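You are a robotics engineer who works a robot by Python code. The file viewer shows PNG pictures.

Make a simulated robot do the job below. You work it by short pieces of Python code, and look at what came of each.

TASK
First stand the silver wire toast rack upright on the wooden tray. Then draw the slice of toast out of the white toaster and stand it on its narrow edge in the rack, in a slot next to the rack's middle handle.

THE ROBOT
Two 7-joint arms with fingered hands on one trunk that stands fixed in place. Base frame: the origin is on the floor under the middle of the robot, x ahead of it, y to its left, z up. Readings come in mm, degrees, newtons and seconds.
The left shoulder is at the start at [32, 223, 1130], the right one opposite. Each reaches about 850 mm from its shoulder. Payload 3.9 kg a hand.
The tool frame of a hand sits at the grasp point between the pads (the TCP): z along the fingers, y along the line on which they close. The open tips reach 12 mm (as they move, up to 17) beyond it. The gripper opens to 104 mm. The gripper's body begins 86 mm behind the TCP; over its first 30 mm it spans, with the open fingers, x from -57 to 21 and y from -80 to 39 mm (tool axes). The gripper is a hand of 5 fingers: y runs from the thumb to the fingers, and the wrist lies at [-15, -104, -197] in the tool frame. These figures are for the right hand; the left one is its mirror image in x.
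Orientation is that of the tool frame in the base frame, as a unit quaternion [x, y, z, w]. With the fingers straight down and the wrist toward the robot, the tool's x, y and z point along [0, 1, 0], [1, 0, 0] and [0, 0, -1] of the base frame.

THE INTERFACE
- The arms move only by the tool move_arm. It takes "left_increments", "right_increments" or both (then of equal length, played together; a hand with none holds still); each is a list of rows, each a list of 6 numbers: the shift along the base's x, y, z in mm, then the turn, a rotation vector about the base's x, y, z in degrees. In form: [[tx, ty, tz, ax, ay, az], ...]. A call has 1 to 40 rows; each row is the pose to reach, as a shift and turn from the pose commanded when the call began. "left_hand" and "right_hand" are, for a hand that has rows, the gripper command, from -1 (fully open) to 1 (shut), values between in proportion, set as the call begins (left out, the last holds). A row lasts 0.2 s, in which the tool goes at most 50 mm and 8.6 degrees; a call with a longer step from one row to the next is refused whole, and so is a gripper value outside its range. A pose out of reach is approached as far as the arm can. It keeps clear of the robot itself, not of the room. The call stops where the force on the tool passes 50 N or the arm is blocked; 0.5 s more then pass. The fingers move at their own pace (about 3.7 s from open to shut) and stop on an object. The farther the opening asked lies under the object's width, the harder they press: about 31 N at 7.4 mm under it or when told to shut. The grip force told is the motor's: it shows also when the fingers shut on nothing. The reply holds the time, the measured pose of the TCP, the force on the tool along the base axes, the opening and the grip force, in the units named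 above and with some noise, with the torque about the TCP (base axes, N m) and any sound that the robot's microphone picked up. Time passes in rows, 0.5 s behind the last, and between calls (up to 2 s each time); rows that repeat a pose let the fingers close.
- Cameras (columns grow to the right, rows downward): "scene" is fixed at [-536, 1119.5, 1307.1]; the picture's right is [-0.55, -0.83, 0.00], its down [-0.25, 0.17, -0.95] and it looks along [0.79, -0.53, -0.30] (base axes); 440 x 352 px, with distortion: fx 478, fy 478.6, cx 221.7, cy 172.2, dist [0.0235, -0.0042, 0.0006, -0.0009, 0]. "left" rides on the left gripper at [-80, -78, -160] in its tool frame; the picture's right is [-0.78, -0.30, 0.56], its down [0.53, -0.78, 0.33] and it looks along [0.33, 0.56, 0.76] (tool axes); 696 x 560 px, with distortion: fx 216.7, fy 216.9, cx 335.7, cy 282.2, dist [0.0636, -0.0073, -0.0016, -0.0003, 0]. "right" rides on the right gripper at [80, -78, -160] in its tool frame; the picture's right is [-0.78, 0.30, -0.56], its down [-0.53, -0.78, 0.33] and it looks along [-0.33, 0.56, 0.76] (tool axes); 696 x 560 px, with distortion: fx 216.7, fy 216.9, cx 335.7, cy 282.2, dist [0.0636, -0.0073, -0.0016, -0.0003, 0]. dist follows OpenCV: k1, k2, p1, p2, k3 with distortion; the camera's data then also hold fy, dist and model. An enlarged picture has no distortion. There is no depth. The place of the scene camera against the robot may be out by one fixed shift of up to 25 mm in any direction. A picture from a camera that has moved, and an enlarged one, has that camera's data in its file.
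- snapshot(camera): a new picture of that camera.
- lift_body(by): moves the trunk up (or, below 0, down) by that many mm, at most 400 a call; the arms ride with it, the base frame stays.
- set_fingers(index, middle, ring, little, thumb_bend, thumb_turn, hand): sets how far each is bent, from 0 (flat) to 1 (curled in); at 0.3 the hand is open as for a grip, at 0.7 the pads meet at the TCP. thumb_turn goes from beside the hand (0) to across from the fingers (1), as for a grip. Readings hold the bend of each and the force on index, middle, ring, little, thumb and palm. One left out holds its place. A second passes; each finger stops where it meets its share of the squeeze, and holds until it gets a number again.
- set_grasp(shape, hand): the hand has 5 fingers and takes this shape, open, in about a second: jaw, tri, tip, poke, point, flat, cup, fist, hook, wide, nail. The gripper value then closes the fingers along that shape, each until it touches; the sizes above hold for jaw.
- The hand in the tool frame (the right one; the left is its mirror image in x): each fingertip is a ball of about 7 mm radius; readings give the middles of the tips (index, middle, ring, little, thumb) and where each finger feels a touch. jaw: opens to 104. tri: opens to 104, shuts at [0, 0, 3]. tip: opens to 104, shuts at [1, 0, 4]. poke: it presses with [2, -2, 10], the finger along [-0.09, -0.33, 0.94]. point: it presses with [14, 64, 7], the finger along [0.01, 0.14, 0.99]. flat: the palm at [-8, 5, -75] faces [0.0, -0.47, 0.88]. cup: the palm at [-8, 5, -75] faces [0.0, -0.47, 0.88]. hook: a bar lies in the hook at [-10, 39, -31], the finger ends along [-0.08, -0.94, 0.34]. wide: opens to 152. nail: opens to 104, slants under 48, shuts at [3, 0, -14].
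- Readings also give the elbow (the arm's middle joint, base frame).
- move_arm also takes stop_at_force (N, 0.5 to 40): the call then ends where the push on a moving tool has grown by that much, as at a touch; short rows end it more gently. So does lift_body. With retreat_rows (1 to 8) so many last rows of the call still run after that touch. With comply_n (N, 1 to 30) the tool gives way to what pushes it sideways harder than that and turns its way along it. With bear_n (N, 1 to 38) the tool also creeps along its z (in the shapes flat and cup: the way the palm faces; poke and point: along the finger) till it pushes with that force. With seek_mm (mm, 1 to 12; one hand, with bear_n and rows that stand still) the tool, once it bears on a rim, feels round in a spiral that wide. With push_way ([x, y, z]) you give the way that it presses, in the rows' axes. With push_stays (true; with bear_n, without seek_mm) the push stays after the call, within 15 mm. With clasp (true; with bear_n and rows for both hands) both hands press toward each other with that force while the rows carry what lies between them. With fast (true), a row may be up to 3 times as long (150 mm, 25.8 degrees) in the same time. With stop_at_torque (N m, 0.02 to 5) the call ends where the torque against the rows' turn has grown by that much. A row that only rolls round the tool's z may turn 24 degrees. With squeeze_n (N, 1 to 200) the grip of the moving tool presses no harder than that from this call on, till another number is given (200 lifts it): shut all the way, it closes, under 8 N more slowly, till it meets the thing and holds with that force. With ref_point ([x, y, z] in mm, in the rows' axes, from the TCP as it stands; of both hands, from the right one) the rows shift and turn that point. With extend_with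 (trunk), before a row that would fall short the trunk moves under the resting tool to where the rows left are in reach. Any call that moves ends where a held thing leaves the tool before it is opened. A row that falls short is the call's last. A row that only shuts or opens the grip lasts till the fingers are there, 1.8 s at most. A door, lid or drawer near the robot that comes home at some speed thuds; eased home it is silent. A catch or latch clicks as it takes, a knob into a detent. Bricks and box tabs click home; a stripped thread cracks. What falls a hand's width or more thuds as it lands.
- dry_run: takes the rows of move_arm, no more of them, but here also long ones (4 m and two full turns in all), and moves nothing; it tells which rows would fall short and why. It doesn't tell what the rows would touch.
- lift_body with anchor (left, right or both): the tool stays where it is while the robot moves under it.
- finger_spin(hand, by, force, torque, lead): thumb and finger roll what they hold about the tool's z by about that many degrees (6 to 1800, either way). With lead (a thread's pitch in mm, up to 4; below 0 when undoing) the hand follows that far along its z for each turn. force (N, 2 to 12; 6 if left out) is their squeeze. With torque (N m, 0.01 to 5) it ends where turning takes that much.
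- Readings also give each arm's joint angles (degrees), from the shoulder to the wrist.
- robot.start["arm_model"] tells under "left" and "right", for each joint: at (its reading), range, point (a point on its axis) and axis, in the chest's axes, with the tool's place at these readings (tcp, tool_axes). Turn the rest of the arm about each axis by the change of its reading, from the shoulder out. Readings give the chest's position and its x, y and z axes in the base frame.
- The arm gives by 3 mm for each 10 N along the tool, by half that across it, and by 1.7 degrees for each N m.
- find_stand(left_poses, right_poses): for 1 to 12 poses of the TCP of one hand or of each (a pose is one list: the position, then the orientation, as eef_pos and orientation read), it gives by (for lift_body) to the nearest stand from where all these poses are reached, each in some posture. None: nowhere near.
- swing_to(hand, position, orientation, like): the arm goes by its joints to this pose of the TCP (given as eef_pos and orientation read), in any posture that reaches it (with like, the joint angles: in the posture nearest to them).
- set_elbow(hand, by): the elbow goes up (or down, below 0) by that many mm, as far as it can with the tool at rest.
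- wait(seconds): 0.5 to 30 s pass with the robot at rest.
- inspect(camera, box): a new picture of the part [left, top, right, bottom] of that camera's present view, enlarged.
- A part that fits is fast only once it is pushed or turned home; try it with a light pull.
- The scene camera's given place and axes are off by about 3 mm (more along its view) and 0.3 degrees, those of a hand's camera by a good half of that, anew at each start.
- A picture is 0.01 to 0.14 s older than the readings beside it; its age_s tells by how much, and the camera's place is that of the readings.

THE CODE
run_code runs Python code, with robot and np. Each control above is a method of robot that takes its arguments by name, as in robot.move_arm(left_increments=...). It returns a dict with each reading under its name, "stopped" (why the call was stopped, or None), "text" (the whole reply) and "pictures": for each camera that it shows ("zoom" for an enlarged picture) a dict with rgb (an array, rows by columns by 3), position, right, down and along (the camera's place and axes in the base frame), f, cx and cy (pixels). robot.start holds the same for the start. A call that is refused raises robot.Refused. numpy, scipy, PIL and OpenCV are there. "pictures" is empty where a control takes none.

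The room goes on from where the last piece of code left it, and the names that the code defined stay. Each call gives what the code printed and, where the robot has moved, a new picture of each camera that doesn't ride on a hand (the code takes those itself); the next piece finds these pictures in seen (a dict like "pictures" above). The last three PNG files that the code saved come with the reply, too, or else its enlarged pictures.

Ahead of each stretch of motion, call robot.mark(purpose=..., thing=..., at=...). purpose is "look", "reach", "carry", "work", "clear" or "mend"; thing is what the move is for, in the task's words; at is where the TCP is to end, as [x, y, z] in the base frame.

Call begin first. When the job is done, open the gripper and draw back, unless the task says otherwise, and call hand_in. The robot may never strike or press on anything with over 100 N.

Request:
begin()

```text
The code runs in /workdir/runs/start0.
t: 0.0
left_eef_pos: [286.1, 424.2, 1011.4]
left_orientation: [0.707, 0.707, -0.001, 0.001]
left_force: [-0.3, 0.2, -0.7]
left_torque: [0.06, -0.01, 0.0]
left_opening: 103.6
left_gripper_force: 0.1
left_shape: jaw
left_bend: [0.3, 0.3, 0.3, 0.3, 0.3, 0.97]
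left_finger forces: [0.0, 0.0, 0.0, 0.0, 0.1, 0.0]
left_fingertips: [[-6.0, 58.4, 2.4], [10.8, 58.2, 3.3], [27.9, 60.0, 0.1], [43.5, 56.9, -18.7], [0.4, -58.8, 1.8]]
left_joint angles: [-12.2, 59.4, 60.4, 136.2, 79.6, -104.6, 18.9]
left_elbow: [-4.4, 512.0, 979.6]
right_eef_pos: [436.8, 4.0, 1107.9]
right_orientation: [0.707, 0.707, -0.001, 0.001]
right_force: [-0.8, 0.7, -0.6]
right_torque: [0.02, 0.01, 0.0]
right_opening: 103.9
right_gripper_force: 0.1
right_shape: jaw
right_bend: [0.3, 0.3, 0.3, 0.3, 0.3, 0.97]
right_finger forces: [0.0, 0.1, 0.0, 0.1, 0.1, 0.0]
right_fingertips: [[5.4, 58.4, 2.7], [-10.9, 57.9, 4.5], [-27.9, 58.8, 0.3], [-44.4, 57.0, -18.9], [0.2, -59.0, 3.2]]
right_joint angles: [111.8, 18.1, -75.7, 107.4, -105.7, 102.7, -94.8]
right_elbow: [335.1, -308.4, 1229.7]
trunk travel left (down, up): [-248.0, 144.0]
chest position: [-7.8, 1.1, 1133.6]
chest axes: [[0.9971, 0.0003, -0.0757], [-0.0004, 1.0, -0.0018], [0.0757, 0.0018, 0.9971]]
at 0 s; pictures: scene
```

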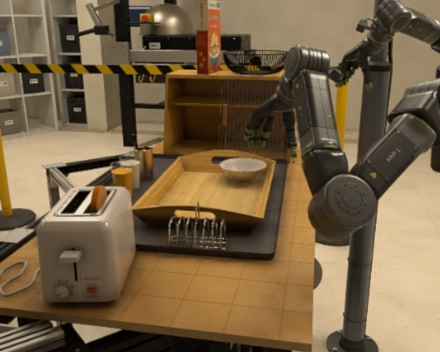

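```python
import json
from PIL import Image
print({k:v for k,v in robot.start.items() if k not in ('pictures','text')})
def sv(p,name,scale=1):
    im=Image.fromarray(np.asarray(p['rgb']).astype('uint8'))
    if scale!=1: im=im.resize((int(im.width*scale),int(im.height*scale)),Image.LANCZOS)
    im.save(name)
s=robot.snapshot(camera='scene')['pictures']['scene']; sv(s,'scene.png',2.5)
l=robot.snapshot(camera='left')['pictures']['left']; sv(l,'l0.png',1.5)
r=robot.snapshot(camera='right')['pictures']['right']; sv(r,'r0.png',1.5)
for p in (s,l,r): print({k:v for k,v in p.items() if k!='rgb'})
```

```text
{'stopped': None, 't': 0.0, 'left_eef_pos': [286.1, 424.2, 1011.4], 'left_orientation': [0.707, 0.707, -0.001, 0.001], 'left_force': [-0.3, 0.2, -0.7], 'left_torque': [0.06, -0.01, 0.0], 'left_opening': 103.6, 'left_gripper_force': 0.1, 'left_shape': 'jaw', 'left_bend': [0.3, 0.3, 0.3, 0.3, 0.3, 0.97], 'left_finger forces': [0.0, 0.0, 0.0, 0.0, 0.1, 0.0], 'left_fingertips': [[-6.0, 58.4, 2.4], [10.8, 58.2, 3.3], [27.9, 60.0, 0.1], [43.5, 56.9, -18.7], [0.4, -58.8, 1.8]], 'left_joint angles': [-12.2, 59.4, 60.4, 136.2, 79.6, -104.6, 18.9], 'left_elbow': [-4.4, 512.0, 979.6], 'right_eef_pos': [436.8, 4.0, 1107.9], 'right_orientation': [0.707, 0.707, -0.001, 0.001], 'right_force': [-0.8, 0.7, -0.6], 'right_torque': [0.02, 0.01, 0.0], 'right_opening': 103.9, 'right_gripper_force': 0.1, 'right_shape': 'jaw', 'right_bend': [0.3, 0.3, 0.3, 0.3, 0.3, 0.97], 'right_finger forces': [0.0, 0.1, 0.0, 0.1, 0.1, 0.0], 'right_fingertips': [[5.4, 58.4, 2.7], [-10.9, 57.9, 4.5], [-27.9, 58.8, 0.3], [-44.4, 57.0, -18.9], [0.2, -59.0, 3.2]], 'right_joint angles': [111.8, 18.1, -75.7, 107.4, -105.7, 102.7, -94.8], 'right_elbow': [335.1, -308.4, 1229.7], 'trunk travel left (down, up)': [-248.0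, 144.0], 'chest position': [-7.8, 1.1, 1133.6], 'chest axes': [[0.9971, 0.0003, -0.0757], [-0.0004, 1.0, -0.0018], [0.0757, 0.0018, 0.9971]], 'arm_model': {'left': {'at': [-12.18, 59.36, 60.4, 136.18, 79.56, -104.59, 18.91], 'range': [[-66.0, 170.0], [-23.0, 147.0], [-147.0, 147.0], [2.0, 144.0], [-164.0, 164.0], [-115.0, 115.0], [-172.0, 172.0]], 'point': [[39.7, 151.5, 0.9], [39.7, 221.0, 1.0], [29.1, 305.7, -47.8], [17.3, 512.0, -149.1], [75.5, 499.8, -70.2], [182.6, 435.0, 92.9], [218.9, 435.0, 51.6]], 'axis': [[0.0001, -1.0, -0.0018], [0.9775, 0.0005, -0.2107], [0.1075, -0.8613, 0.4966], [0.7605, -0.2505, -0.5991], [-0.521, 0.3154, -0.7932], [-0.2434, -0.9456, -0.2161], [-0.6605, -0.0016, 0.7508]], 'slides': [False, False, False, False, False, False, False], 'tcp': [301.6, 420.4, -95.9], 'tool_axes': [[0.0001, 1.0, 0.0022], [0.9971, -0.0003, 0.0756], [0.0756, 0.0021, -0.9971]]}, 'right': {'at': [111.79, 18.12, -75.7, 107.37, -105.68, 102.72, -94.82], 'range': [[-66.0, 170.0], [-23.0, 147.0], [-147.0, 147.0], [2.0, 144.0], [-164.0, 164.0], [-115.0, 115.0], [-172.0, 172.0]], 'point': [[39.8, -155.6, 0.3], [39.8, -225.1, 0.2], [126.5, -255.7, 34.8], [332.6, -308.7, 122.5], [342.5, -215.2, 152.8], [325.2, -15.4, 198.5], [361.5, -15.3, 157.2]], 'axis': [[0.0001, -1.0, -0.0018], [0.3714, 0.0017, -0.9285], [0.8825, -0.3116, 0.3524], [-0.4312, -0.2364, 0.8707], [-0.084, 0.9714, 0.2221], [-0.7483, 0.0857, -0.6578], [0.6603, 0.0022, -0.751]], 'slides': [False, False, False, False, False, False, False], 'tcp': [444.2, 0.1, 9.7], 'tool_axes': [[-0.0002, 1.0, 0.0027], [0.9972, 0.0, 0.0754], [0.0754, 0.0027, -0.9971]]}}}
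{'position': array([-536. , 1119.5, 1307.1]), 'right': array([-0.5544, -0.8322,  0.    ]), 'down': array([-0.2508,  0.1671, -0.9535]), 'along': array([ 0.7935, -0.5287, -0.3013]), 'f': 478.0, 'cx': 221.7, 'cy': 172.2, 'fy': 478.6, 'dist': array([ 0.0235, -0.0042,  0.0006, -0.0009,  0.    ]), 'model': 'radial', 'age_s': 0.073}
{'position': array([ 208.5,  343.3, 1172.4]), 'right': array([-0.2959, -0.7771, -0.5556]), 'down': array([-0.7778,  0.5336, -0.3321]), 'along': array([ 0.5545,  0.3339, -0.7623]), 'f': 216.7, 'cx': 335.7, 'cy': 282.2, 'fy': 216.9, 'dist': array([ 0.0636, -0.0073, -0.0016, -0.0003,  0.    ]), 'model': 'radial', 'age_s': 0.029}
{'position': array([ 358.1,   83.7, 1269.6]), 'right': array([ 0.2969, -0.7757,  0.5569]), 'down': array([-0.7767, -0.5355, -0.3317]), 'along': array([ 0.5556, -0.3339, -0.7615]), 'f': 216.7, 'cx': 335.7, 'cy': 282.2, 'fy': 216.9, 'dist': array([ 0.0636, -0.0073, -0.0016, -0.0003,  0.    ]), 'model': 'radial', 'age_s': 0.04}
at 0 s; pictures: scene.png, l0.png, r0.png
```

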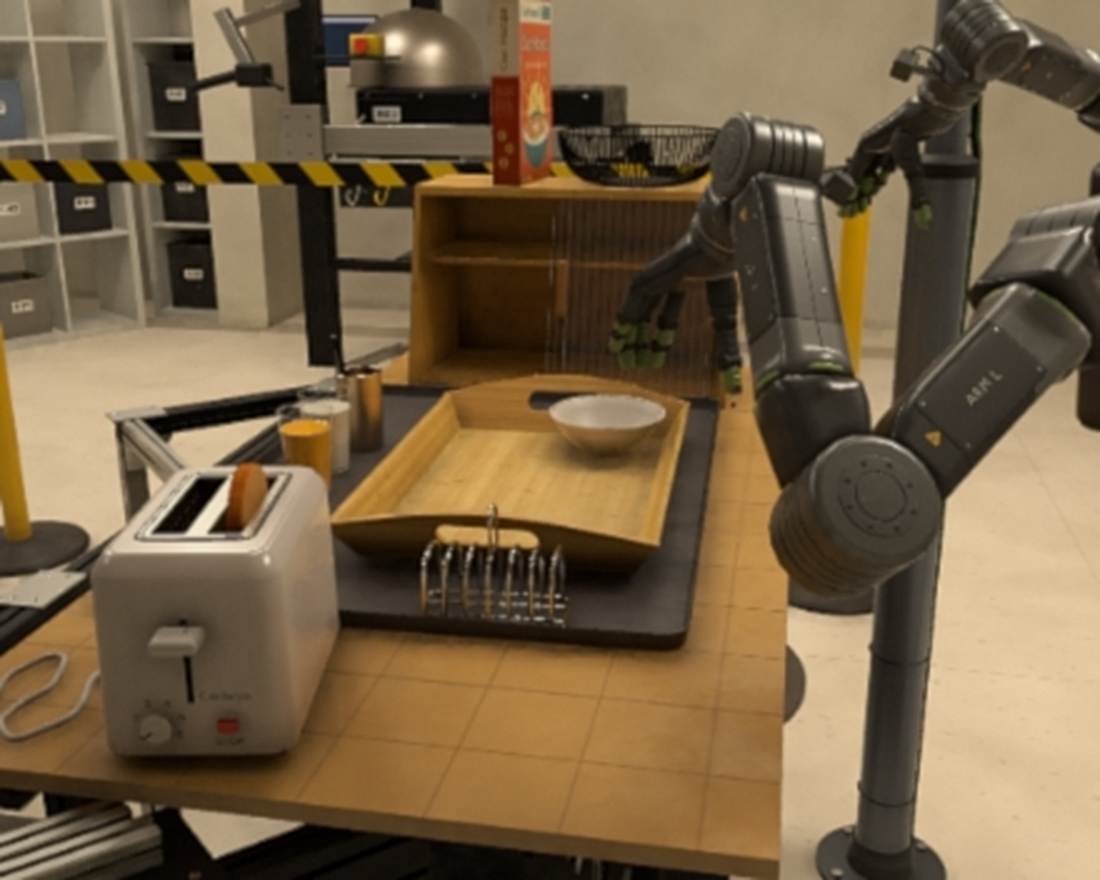

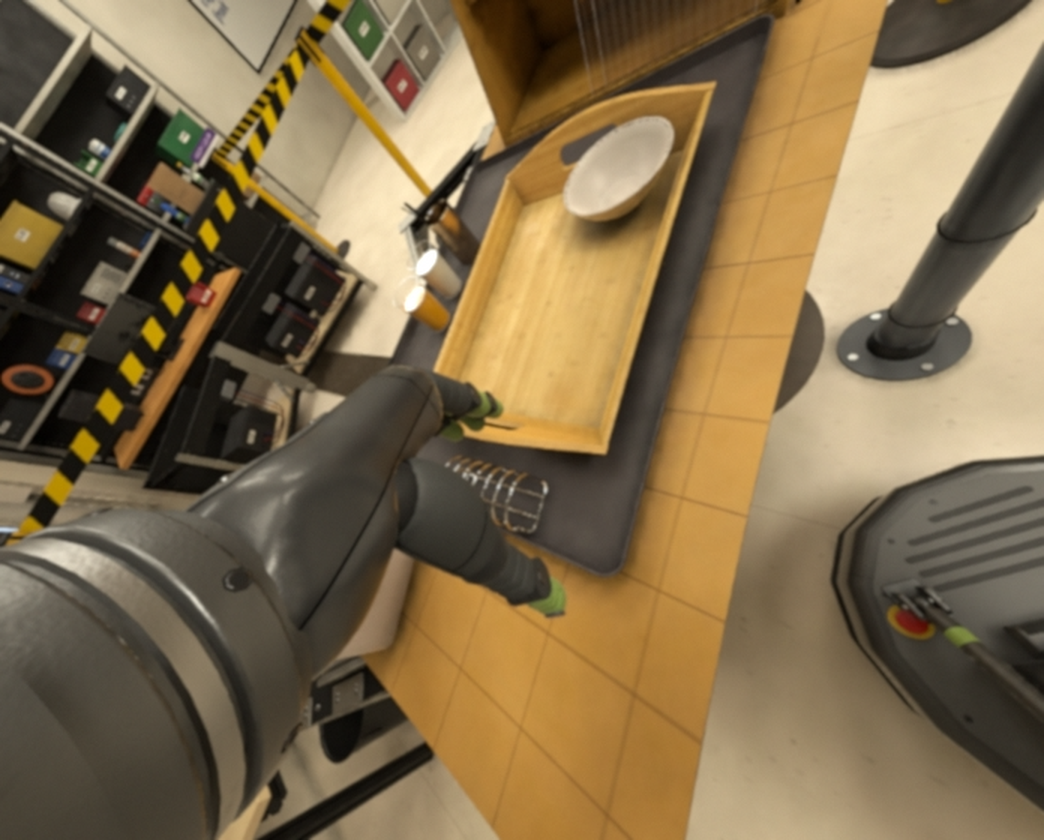

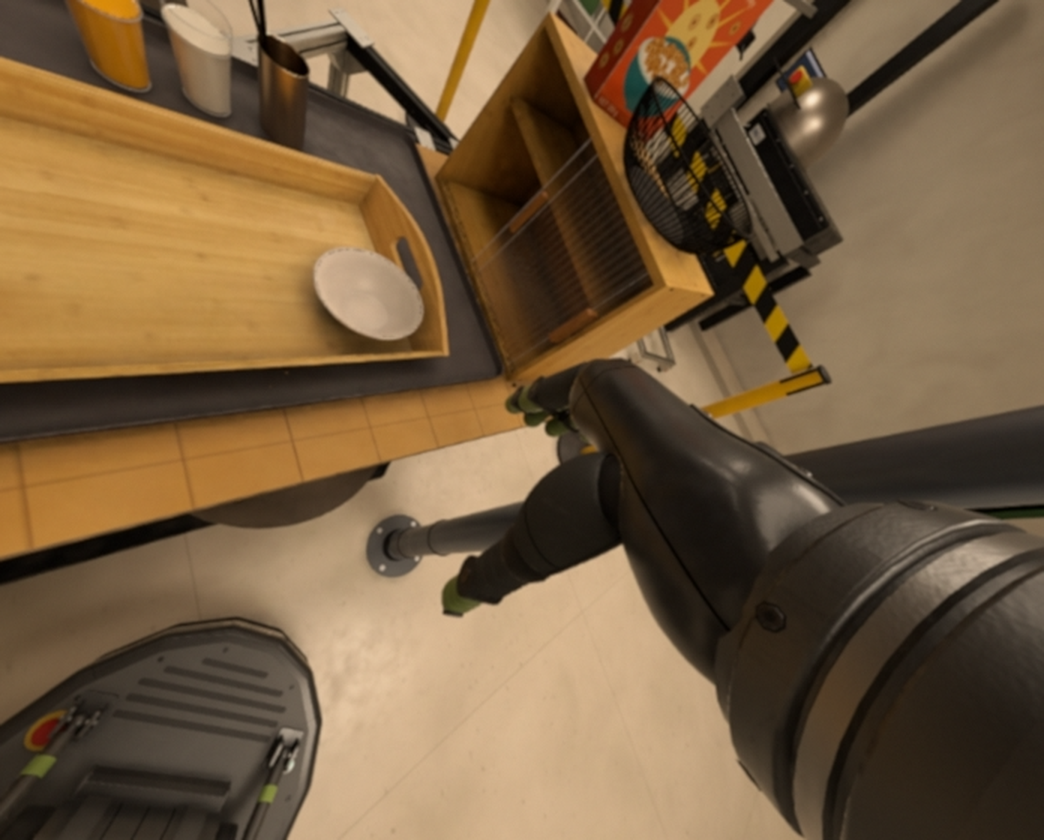

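```python
z1=robot.inspect(camera='scene',box=[160,192,240,256])['pictures']; print(z1.keys())
z1=z1['zoom']; sv(z1,'z1.png',2)
z2=robot.inspect(camera='scene',box=[45,170,125,234])['pictures']['zoom']; sv(z2,'z2.png',2)
z3=robot.inspect(camera='left',box=[270,270,386,363])['pictures']['zoom']; sv(z3,'z3.png',1.5)
for p in (z1,z2,z3): print(p['rgb'].shape,{k:v for k,v in p.items() if k!='rgb'})
```

```text
dict_keys(['zoom'])
(351, 440, 3) {'position': array([-536. , 1119.5, 1307.1]), 'right': array([-0.5544, -0.8322,  0.    ]), 'down': array([-0.2508,  0.1671, -0.9535]), 'along': array([ 0.7935, -0.5287, -0.3013]), 'f': 2623.4, 'cx': 338.8, 'cy': -108.4, 'age_s': 0.073}
(351, 440, 3) {'position': array([-536. , 1119.5, 1307.1]), 'right': array([-0.5544, -0.8322,  0.    ]), 'down': array([-0.2508,  0.1671, -0.9535]), 'along': array([ 0.7935, -0.5287, -0.3013]), 'f': 2626.8, 'cx': 968.6, 'cy': 12.1, 'age_s': 0.073}
(562, 696, 3) {'position': array([ 208.5,  343.3, 1172.4]), 'right': array([-0.2959, -0.7771, -0.5556]), 'down': array([-0.7778,  0.5336, -0.3321]), 'along': array([ 0.5545,  0.3339, -0.7623]), 'f': 1307.2, 'cx': 393.8, 'cy': 76.0, 'age_s': 0.029}
at 0 s; pictures: z1.png, z2.png, z3.png
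```

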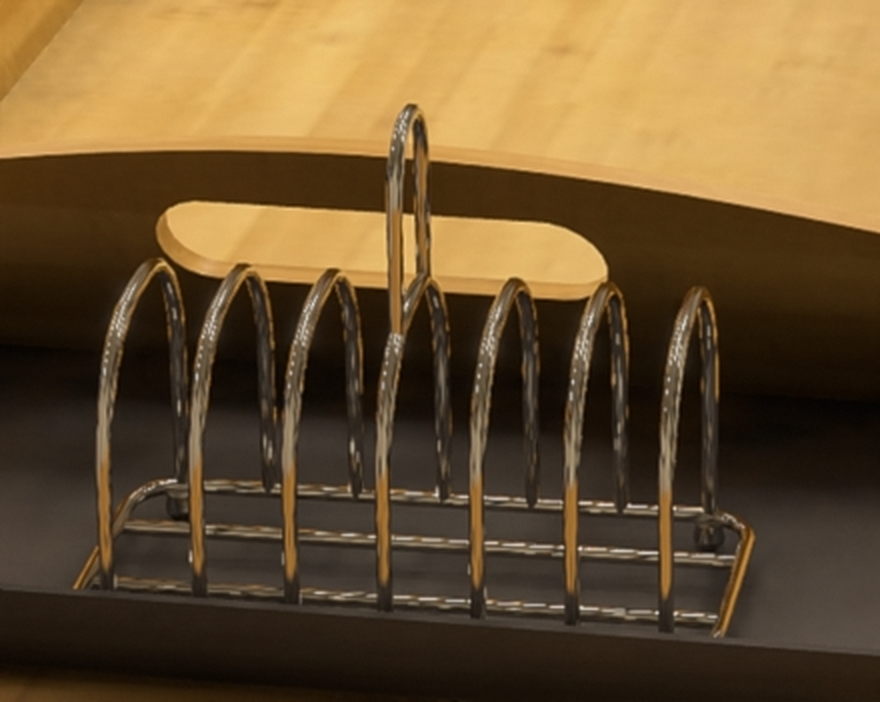

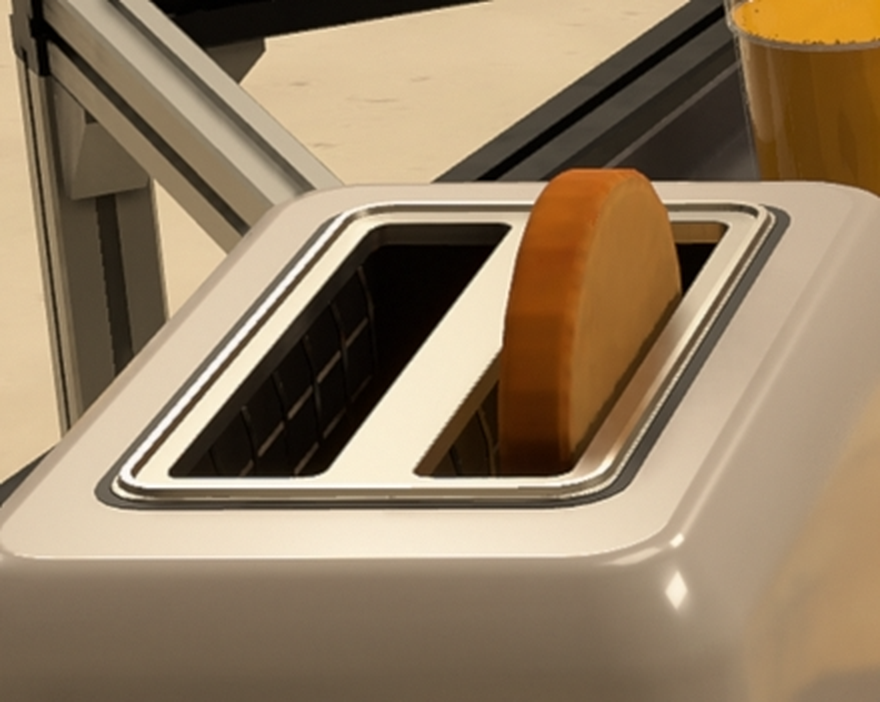

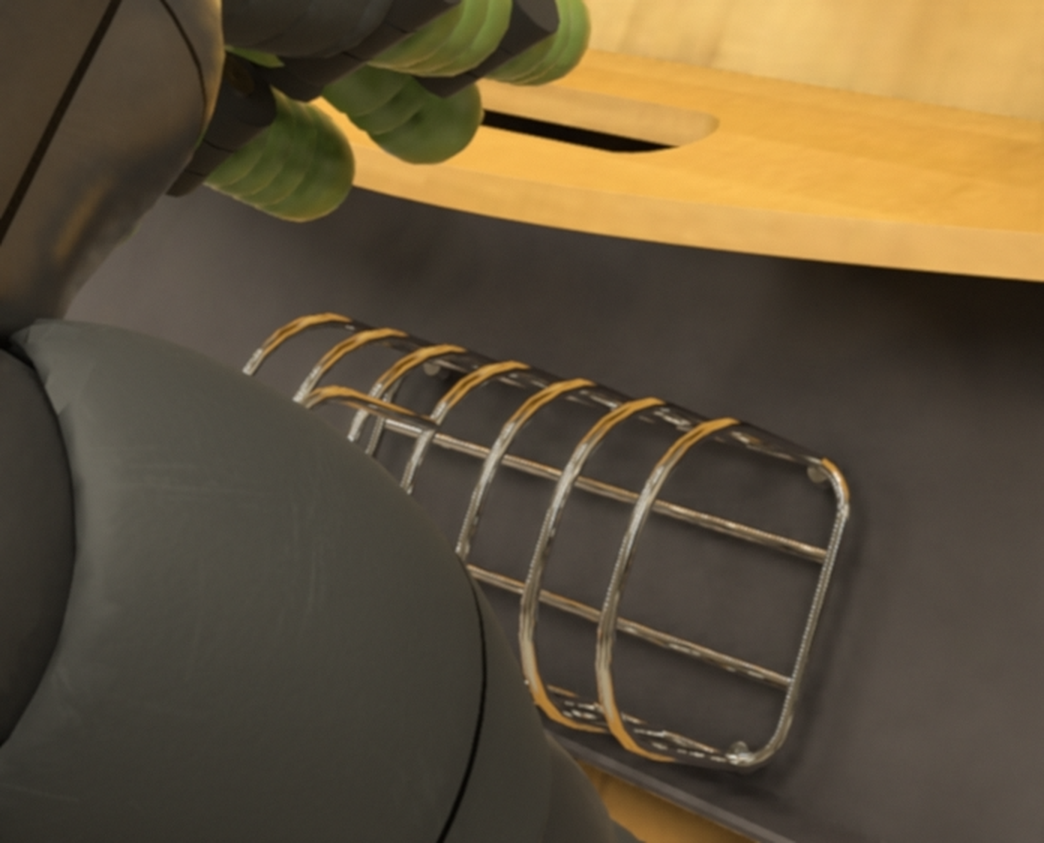

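```python
import cv2
from scipy.spatial.transform import Rotation as Rot
from scipy.optimize import least_squares
from PIL import ImageDraw
np.set_printoptions(precision=2,suppress=True,linewidth=150)
def Kof(p): return np.array([[p['f'],0,p['cx']],[0,p.get('fy',p['f']),p['cy']],[0,0,1.]])
def Dof(p): return np.array(p.get('dist',np.zeros(5)),float)
def Rof(p): return np.array([p['right'],p['down'],p['along']],float)
def ray(p,uv):
    n=cv2.undistortPointsIter(np.array([[uv]],float),Kof(p),Dof(p),None,None,(3,100,1e-9))[0,0]
    d=Rof(p).T@np.array([n[0],n[1],1.]); return np.array(p['position'],float),d/np.linalg.norm(d)
def proj(p,X):
    X=np.atleast_2d(np.array(X,float)); c=(X-p['position'])@Rof(p).T
    return cv2.projectPoints(c,np.zeros(3),np.zeros(3),Kof(p),Dof(p))[0][:,0]
def tri(*obs):
    A=np.zeros((3,3));b=np.zeros(3);rs=[ray(p,uv) for p,uv in obs]
    for o,d in rs:
        M=np.eye(3)-np.outer(d,d);A+=M;b+=M@o
    X=np.linalg.solve(A,b)
    return X,[round(float(np.linalg.norm(np.cross(X-o,d))),1) for o,d in rs]
def atz(p,uv,z):
    o,d=ray(p,uv); return o+d*(z-o[2])/d[2]
def zoom(cam,box,name=None,sc=1.5):
    p=robot.inspect(camera=cam,box=box)['pictures']['zoom']
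    if name: sv(p,name,sc)
    return p
za=zoom('scene',[120,125,290,261],'a.png',2.5)
zb=zoom('left',[270,30,520,330],'b.png',1.5)
zc=zoom('right',[0,0,350,282],'c.png',1.5)
for p in (za,zb,zc): print(p['rgb'].shape)
```

```text
(351, 440, 3)
(562, 696, 3)
(562, 696, 3)
at 0 s; pictures: a.png, b.png, c.png
```

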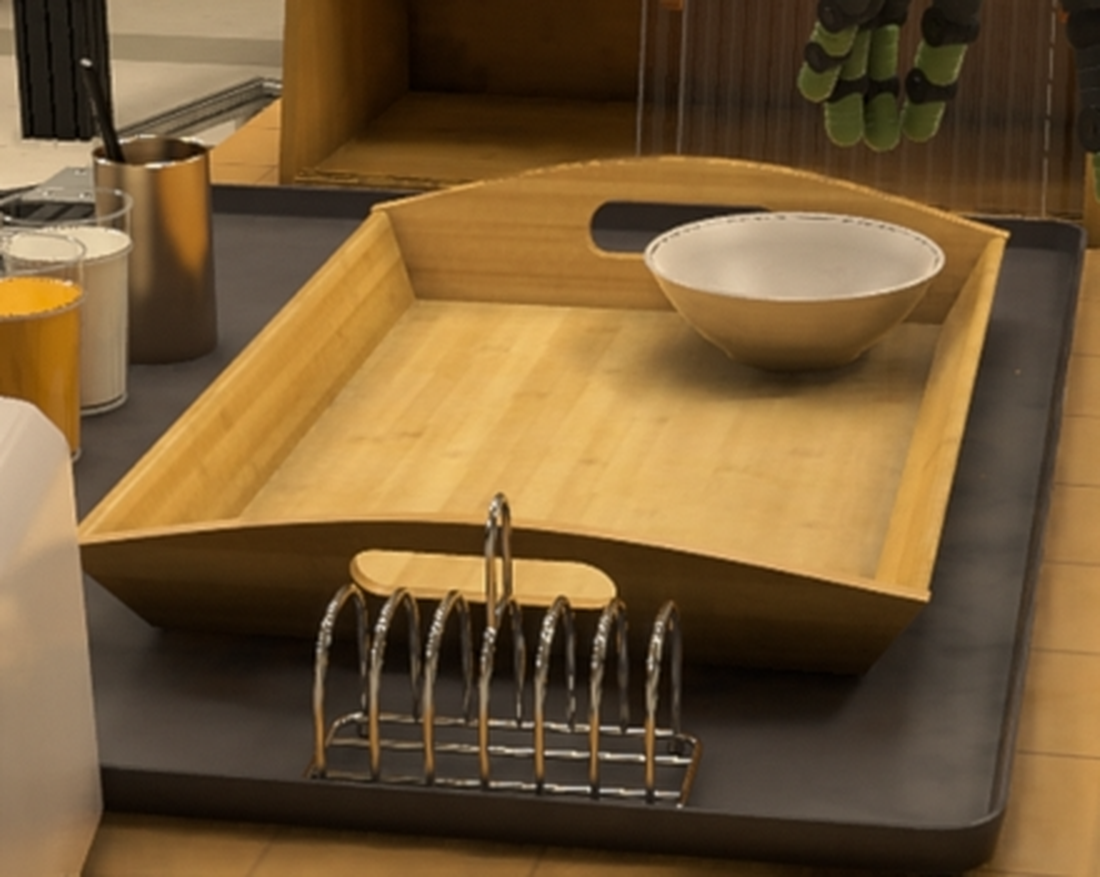

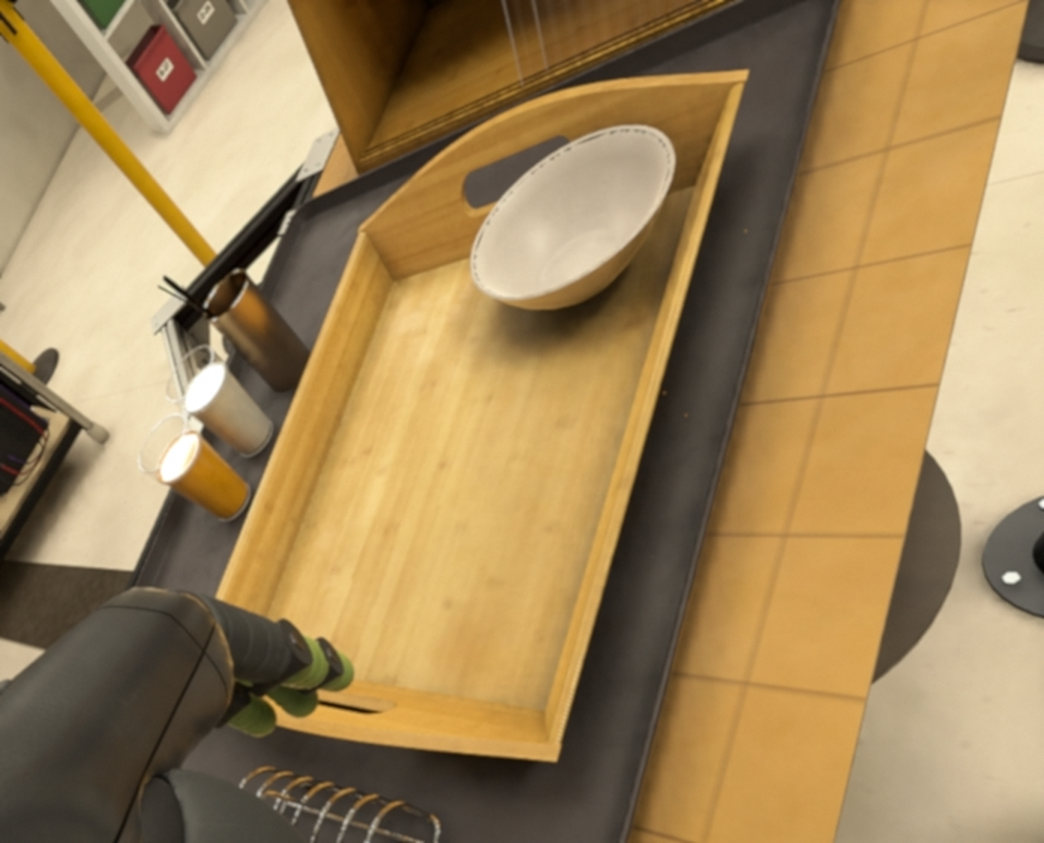

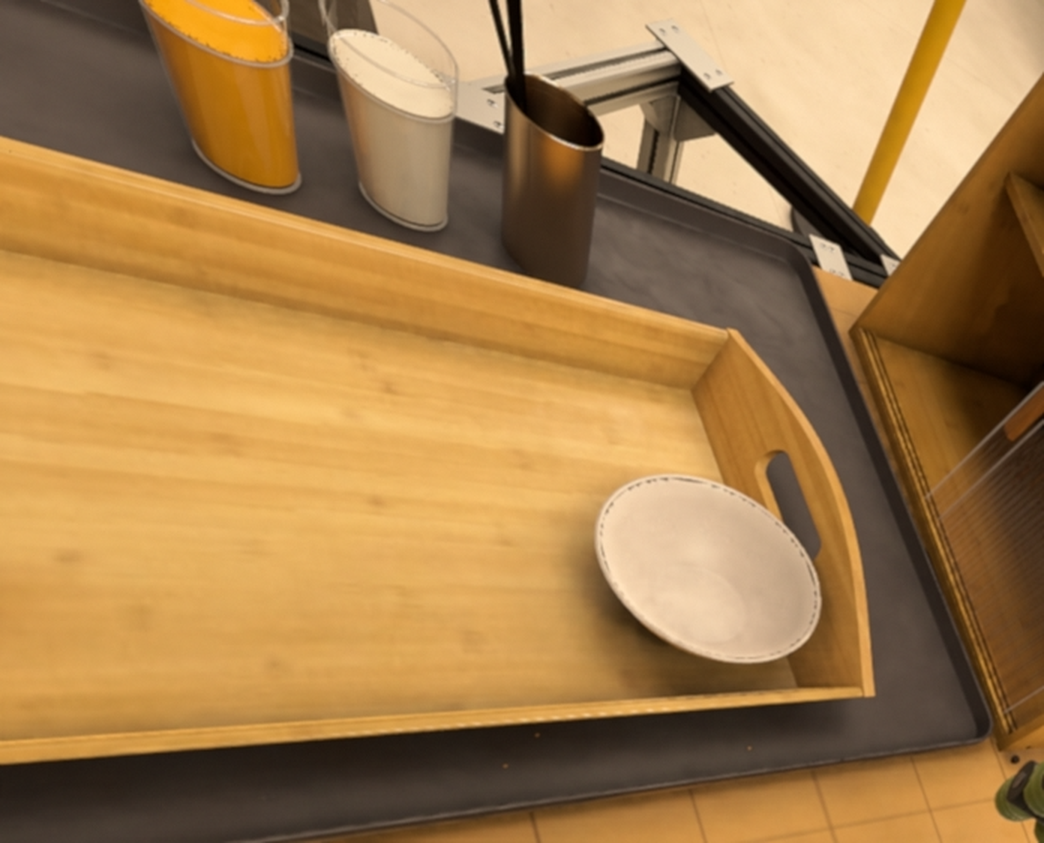

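```python
def U(uv,sc): return ((uv[0]+.5)/sc-.5,(uv[1]+.5)/sc-.5)
pts={'farR top':((1009,232),(748,71),(874,696)),
'farL top':((373,206),(360,229),(734,329)),
'farL floor':((416,298),(394,281),(692,389)),
'crumb':((1017,371),(745,231),(749,747)),
'shelf corner':((281,183),(358,170),(851,330))}
for k,(a,b,c) in pts.items():
    X,e=tri((zb,U(b,1.5)),(zc,U(c,1.5)))
    o,d=ray(za,U(a,2.5)); res=(X-o)-d*((X-o)@d)
    print(k,X,e,'scene resid',res)
print(tri((za,U((929,600),2.5)),(zb,U((558,761),1.5))))
print('handle top',tri((z1,U((411,106),2)),(z3,U((320,394),1.5))))
print('foot',tri((z1,U((709,535),2)),(z3,U((818,472),1.5))))
print('foot',tri((z1,U((178,505),2)),(z3,U((433,367),1.5))))
```

```text
farR top [753.82  28.17 800.3 ] [1.9, 1.9] scene resid [ -0.46   7.63 -18.38]
farL top [1004.38  301.51  803.82] [4.2, 4.2] scene resid [ -0.14   8.12 -14.16]
farL floor [953.08 302.86 762.  ] [4.3, 4.3] scene resid [ -0.16   8.21 -13.18]
crumb [673.15  87.18 751.96] [1.8, 1.8] scene resid [ -1.1    7.62 -17.2 ]
shelf corner [1209.22  253.88  761.34] [2.5, 2.5] scene resid [ -2.72   4.7  -16.73]
(array([351.76, 395.3 , 822.09]), [2.4, 2.4])
handle top (array([409.04, 556.42, 879.14]), [6.5, 6.5])
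foot (array([380.41, 498.28, 773.41]), [2.0, 2.0])
foot (array([464.08, 591.66, 771.24]), [3.3, 3.3])
at 0 s; pictures: none, as the robot has not moved
```

```python
def tips(r,h):
    R=Rot.from_quat(r[h+'_orientation']).as_matrix(); return np.array(r[h+'_eef_pos'])+np.array(r[h+'_fingertips'])@R.T
def draw(p,name,pts=(),lines=(),sc=2,col='red'):
    im=Image.fromarray(np.asarray(p['rgb']).astype('uint8')); im=im.resize((int(im.width*sc),int(im.height*sc)),Image.LANCZOS); d=ImageDraw.Draw(im)
    for L in lines:
        uv=(proj(p,L)+.5)*sc-.5; d.line([tuple(x) for x in uv],fill='cyan',width=1)
    if len(pts):
        for u,v in (proj(p,pts)+.5)*sc-.5: d.ellipse([u-3,v-3,u+3,v+3],outline=col)
    im.save(name)
zl=zoom('scene',[235,110,305,166]); draw(zl,'a.png',tips(robot.start,'left'))
zr=zoom('scene',[315,50,388,108]); draw(zr,'b.png',tips(robot.start,'right'))
print((proj(zl,tips(robot.start,'left'))+.5)*2-.5,(proj(zr,tips(robot.start,'right'))+.5)*2-.5)
zt=zoom('left',[260,240,410,430]); draw(zt,'c.png',tips(robot.start,'left'),sc=1.5)
```

```text
[[328.09 500.89]
 [259.58 518.36]
 [182.78 513.27]
 [127.62 432.22]
 [709.46 644.34]] [[261.86 482.87]
 [307.88 485.12]
 [352.89 463.01]
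 [408.58 383.64]
 [644.53 539.78]]
at 0 s; pictures: a.png, b.png, c.png
```

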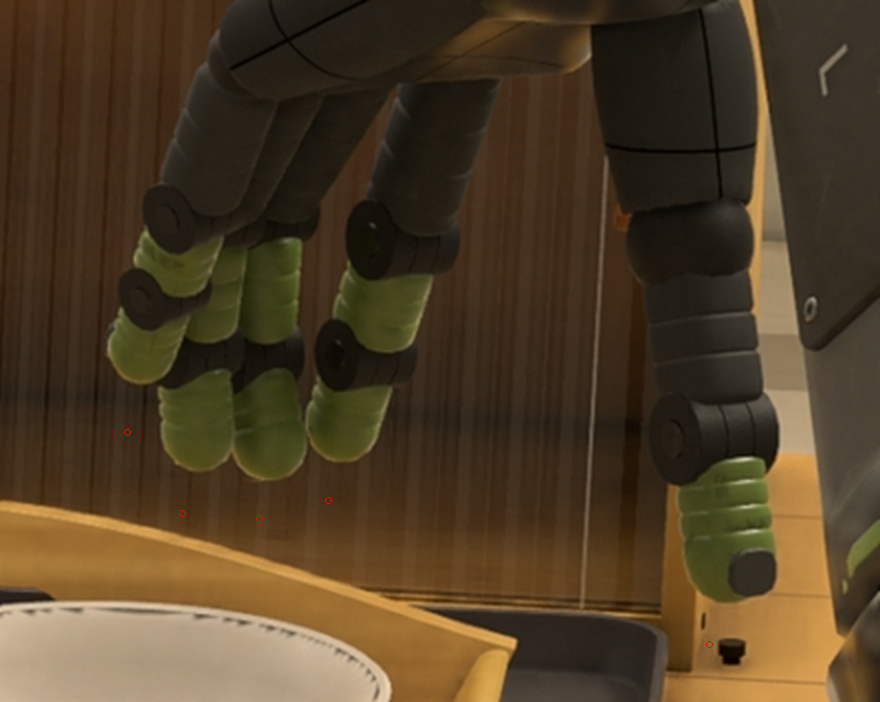

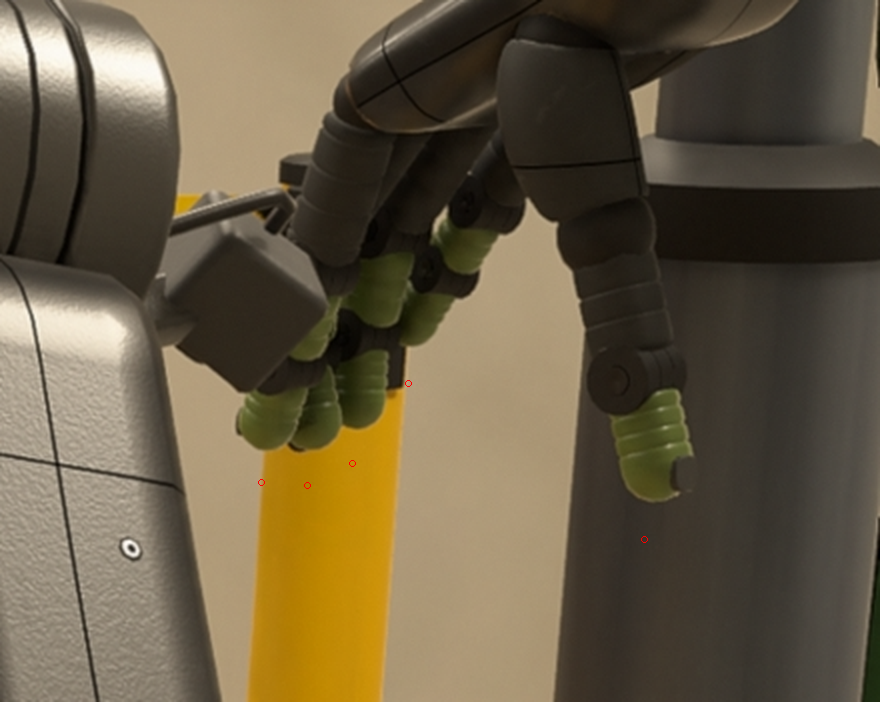

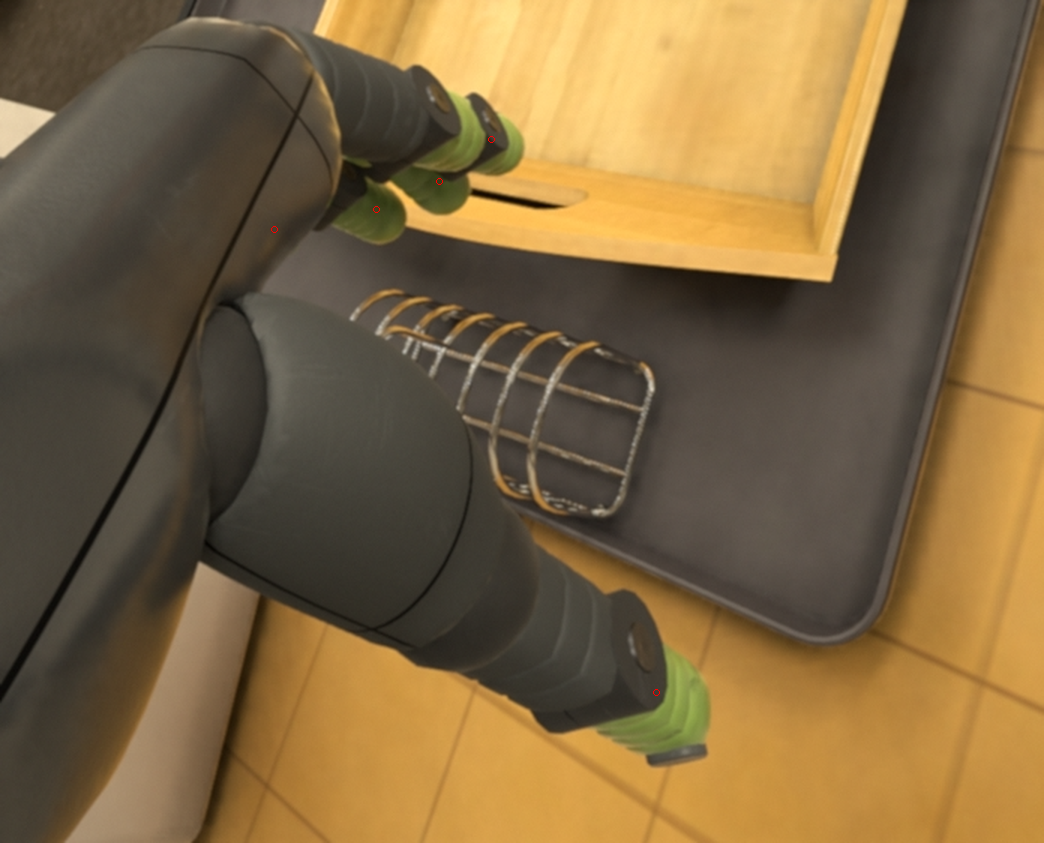

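```python
zd=zoom('scene',[180,200,340,328],'a.png',2.5)
ze=zoom('left',[250,250,560,500],'b.png',1.5)
zf=zoom('right',[0,180,360,470],'c.png',1.5)
```

```text
at 0 s; pictures: a.png, b.png, c.png
```

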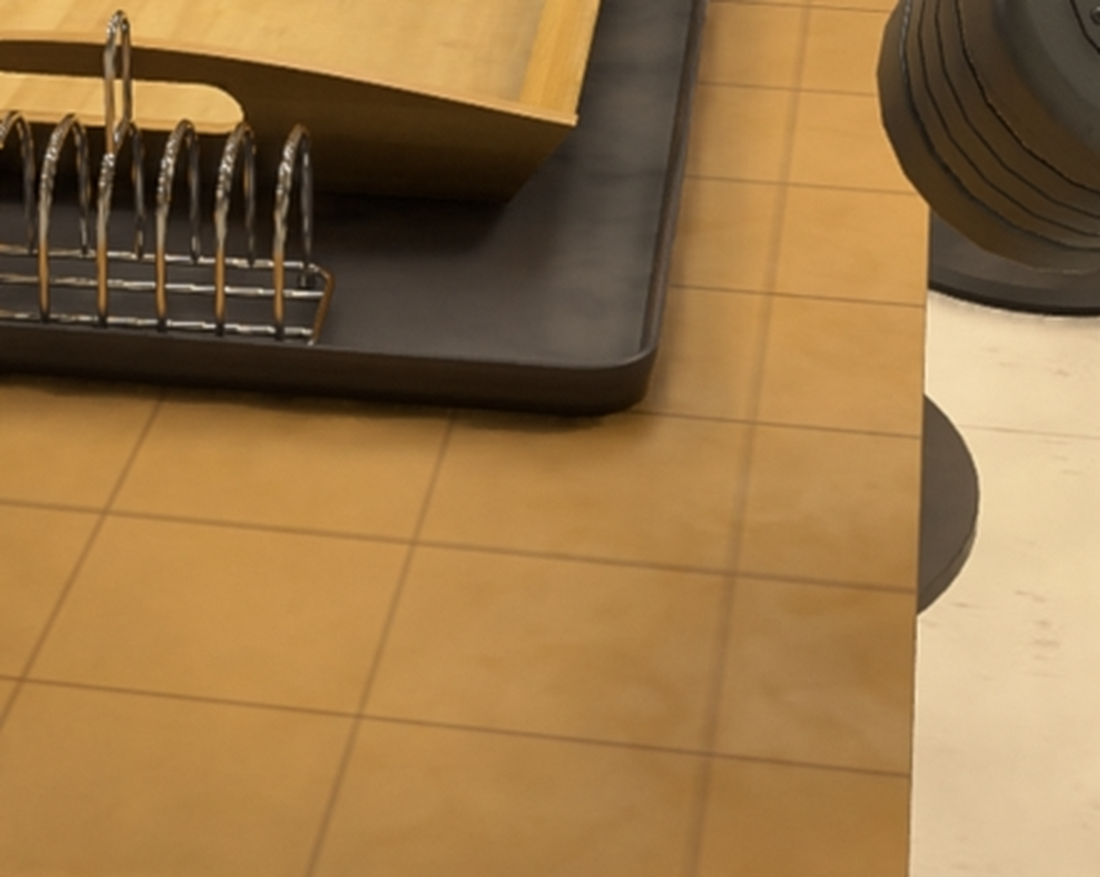

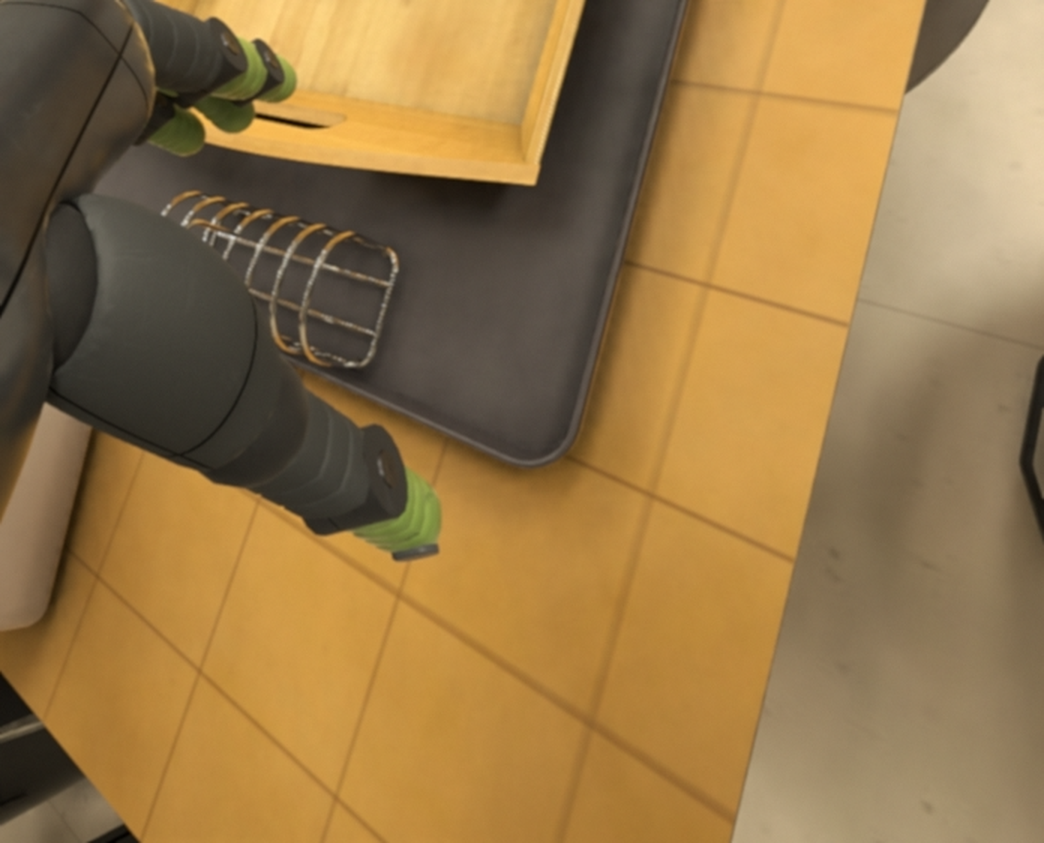

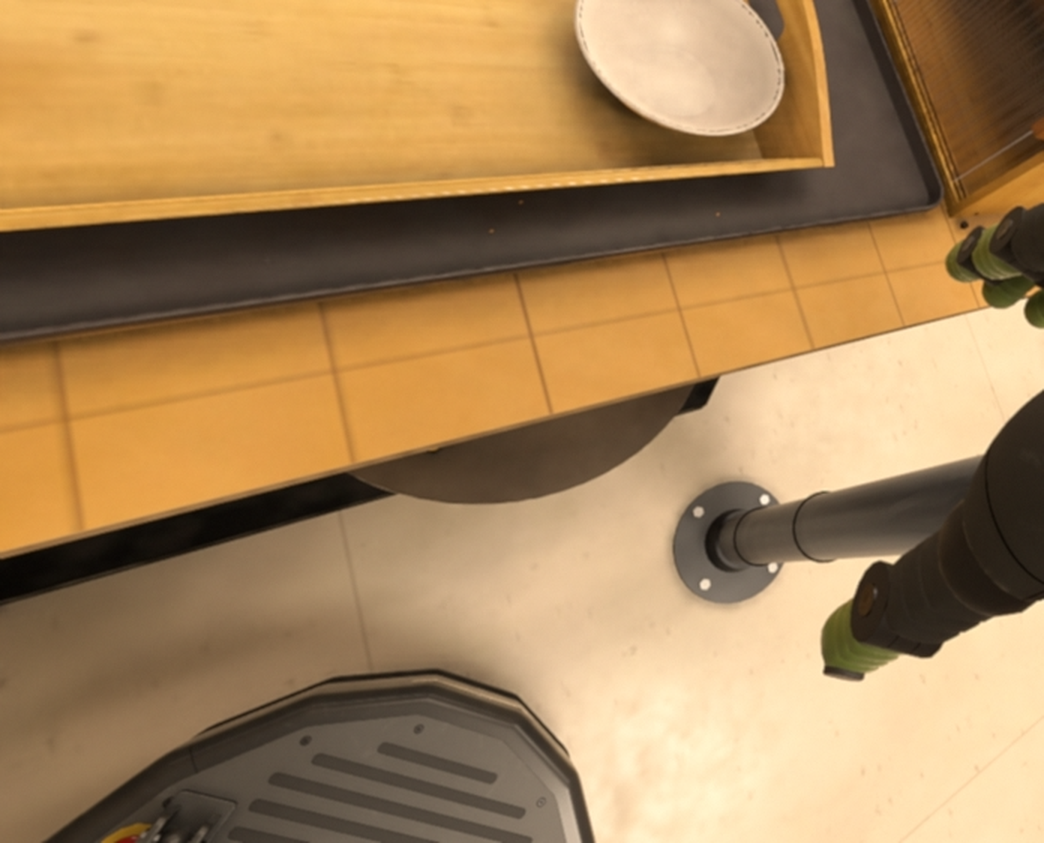

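```python
for uv in [(866,698),(903,535),(938,385),(971,246),(999,118)]: print(atz(zb,U(uv,1.5),755))
for uv in [(81,531),(353,462),(552,413),(699,377),(813,349)]: print(atz(zf,U(uv,1.5),755))
T=[((754,423),(652,496)),((921,437),(795,561)),((772,294),(710,287)),((925,306),(849,324)),((786,184),(758,93)),((733,574),(592,724)),((415,542),(401,595)),((359,716),(336,797)),((22,681),(200,671)),((105,512),(259,499))]
for a,b in T: print(tri((zd,U(a,2.5)),(ze,U(b,1.5))))
```

```text
[321.53 244.92 755.  ]
[391.74 175.42 755.  ]
[461.86 105.42 755.  ]
[532.15  34.87 755.  ]
[603.36 -34.95 755.  ]
[322.   244.75 755.  ]
[393.7 174.6 755. ]
[466.44 102.04 755.  ]
[538.14  30.29 755.  ]
[609.71 -41.22 755.  ]
(array([217.53, 425.14, 766.8 ]), [0.0, 0.0])
(array([178.61, 385.5 , 767.17]), [0.7, 0.7])
(array([285.92, 355.61, 768.96]), [0.5, 0.5])
(array([248.23, 316.34, 769.02]), [0.8, 0.8])
(array([354.88, 287.57, 771.02]), [0.0, 0.0])
(array([148.51, 494.43, 764.88]), [0.2, 0.2])
(array([218.8 , 565.22, 764.18]), [2.0, 2.0])
(array([149.85, 635.7 , 762.77]), [1.5, 1.5])
(array([220.48, 708.17, 761.74]), [2.6, 2.6])
(array([290.55, 637.69, 763.06]), [2.8, 2.8])
at 0 s; pictures: none, as the robot has not moved
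```

```python
def corr(p,c):
    q=dict(p); R=Rot.from_rotvec(np.radians(c[3:6])).as_matrix(); M=Rof(p)
    # correction in camera axes
    u,_,vt=np.linalg.svd(M); M=u@vt
    q['position']=np.array(p['position'])+M.T@c[:3]; M2=R@M
    q['right'],q['down'],q['along']=M2; return q
ties=[]  # (obs list, kind)
for a,b in T: ties.append(([(0,zd,U(a,2.5)),(1,ze,U(b,1.5))],'table'))
for a,b in zip([(866,698),(903,535),(938,385),(971,246),(999,118)],[(81,531),(353,462),(552,413),(699,377),(813,349)]): ties.append(([(1,zb,U(a,1.5)),(2,zf,U(b,1.5))],'table'))
for k,(a,b,c) in pts.items(): ties.append(([(0,za,U(a,2.5)),(1,zb,U(b,1.5)),(2,zc,U(c,1.5))],k))
ties.append(([(0,za,U((929,600),2.5)),(1,zb,U((558,761),1.5))],'nearR top'))
ties.append(([(0,z1,U((709,535),2)),(1,z3,U((818,472),1.5))],'foot1'))
ties.append(([(0,z1,U((178,505),2)),(1,z3,U((433,367),1.5))],'foot2'))
known=[]
for X,uv in zip(tips(robot.start,'left'),[(342,428),(270,445),(197,435),(142,350),(725,562)]): known.append((0,zl,U(uv,2),X))
for X,uv in zip(tips(robot.start,'right'),[(267,422),(315,422),(361,403),(422,322),(653,472)]): known.append((0,zr,U(uv,2),X))
X0=[tri(*[(p,uv) for _,p,uv in o])[0] for o,k in ties]
def res(x):
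    C=x[:18].reshape(3,6); zt=x[18]; P=x[19:].reshape(-1,3); r=[]
    r+=list(C[0,:3]/15)+list(C[0,3:]/.3)
    for i in (1,2): r+=list(C[i,:3]/2)+list(C[i,3:]/.2)
    for (o,k),X in zip(ties,P):
        for i,p,uv in o: r+=list((proj(corr(p,C[i]),X)[0]-uv)/p['f']/(0.0007 if i==0 else 0.0015))
        if k=='table': r.append((X[2]-zt)/.3)
    for i,p,uv,X in known: r+=list((proj(corr(p,C[i]),X)[0]-uv)/p['f']/0.0015)
    return np.array(r)
sol=least_squares(res,np.r_[np.zeros(18),755,np.ravel(X0)])
CC=sol.x[:18].reshape(3,6); print(CC,sol.x[18],np.sqrt(np.mean(sol.fun**2)))
for (o,k),X in zip(ties,sol.x[19:].reshape(-1,3)): print(k,X)
print(np.sqrt(np.diag(np.linalg.inv(sol.jac.T@sol.jac)))[:19])
```

```text
[[-0.46 12.69 -5.26  0.09  0.14 -0.2 ]
 [-1.5   0.41 -1.44 -0.14 -0.07  0.18]
 [-1.51  0.92  3.61  0.03 -0.23  0.04]] 749.5419018035107 0.48441134229875193
table [218.17 428.32 749.56]
table [178.09 387.5  749.57]
table [290.05 355.49 749.55]
table [251.3  315.   749.53]
table [363.76 283.71 749.53]
table [146.23 499.88 749.56]
table [218.1  571.81 749.55]
table [147.03 643.69 749.57]
table [219.16 716.54 749.5 ]
table [291.42 645.04 749.53]
table [323.83 242.66 749.56]
table [395.5  172.02 749.62]
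table [468.15  99.73 749.47]
table [540.12  27.57 749.5 ]
table [612.79 -44.01 749.52]
farR top [752.2   27.27 803.72]
farL top [1005.6   299.81  803.93]
farL floor [954.96 301.09 761.41]
crumb [673.37  85.26 753.78]
shelf corner [1216.14  252.26  760.14]
nearR top [358.05 396.41 804.23]
foot1 [385.83 502.66 757.33]
foot2 [470.15 597.49 757.04]
[2.63 2.22 5.6  0.11 0.13 0.12 1.19 1.41 1.06 0.12 0.12 0.1  1.78 1.27 1.4  0.12 0.17 0.13 1.66]
at 0 s; pictures: none, as the robot has not moved
```

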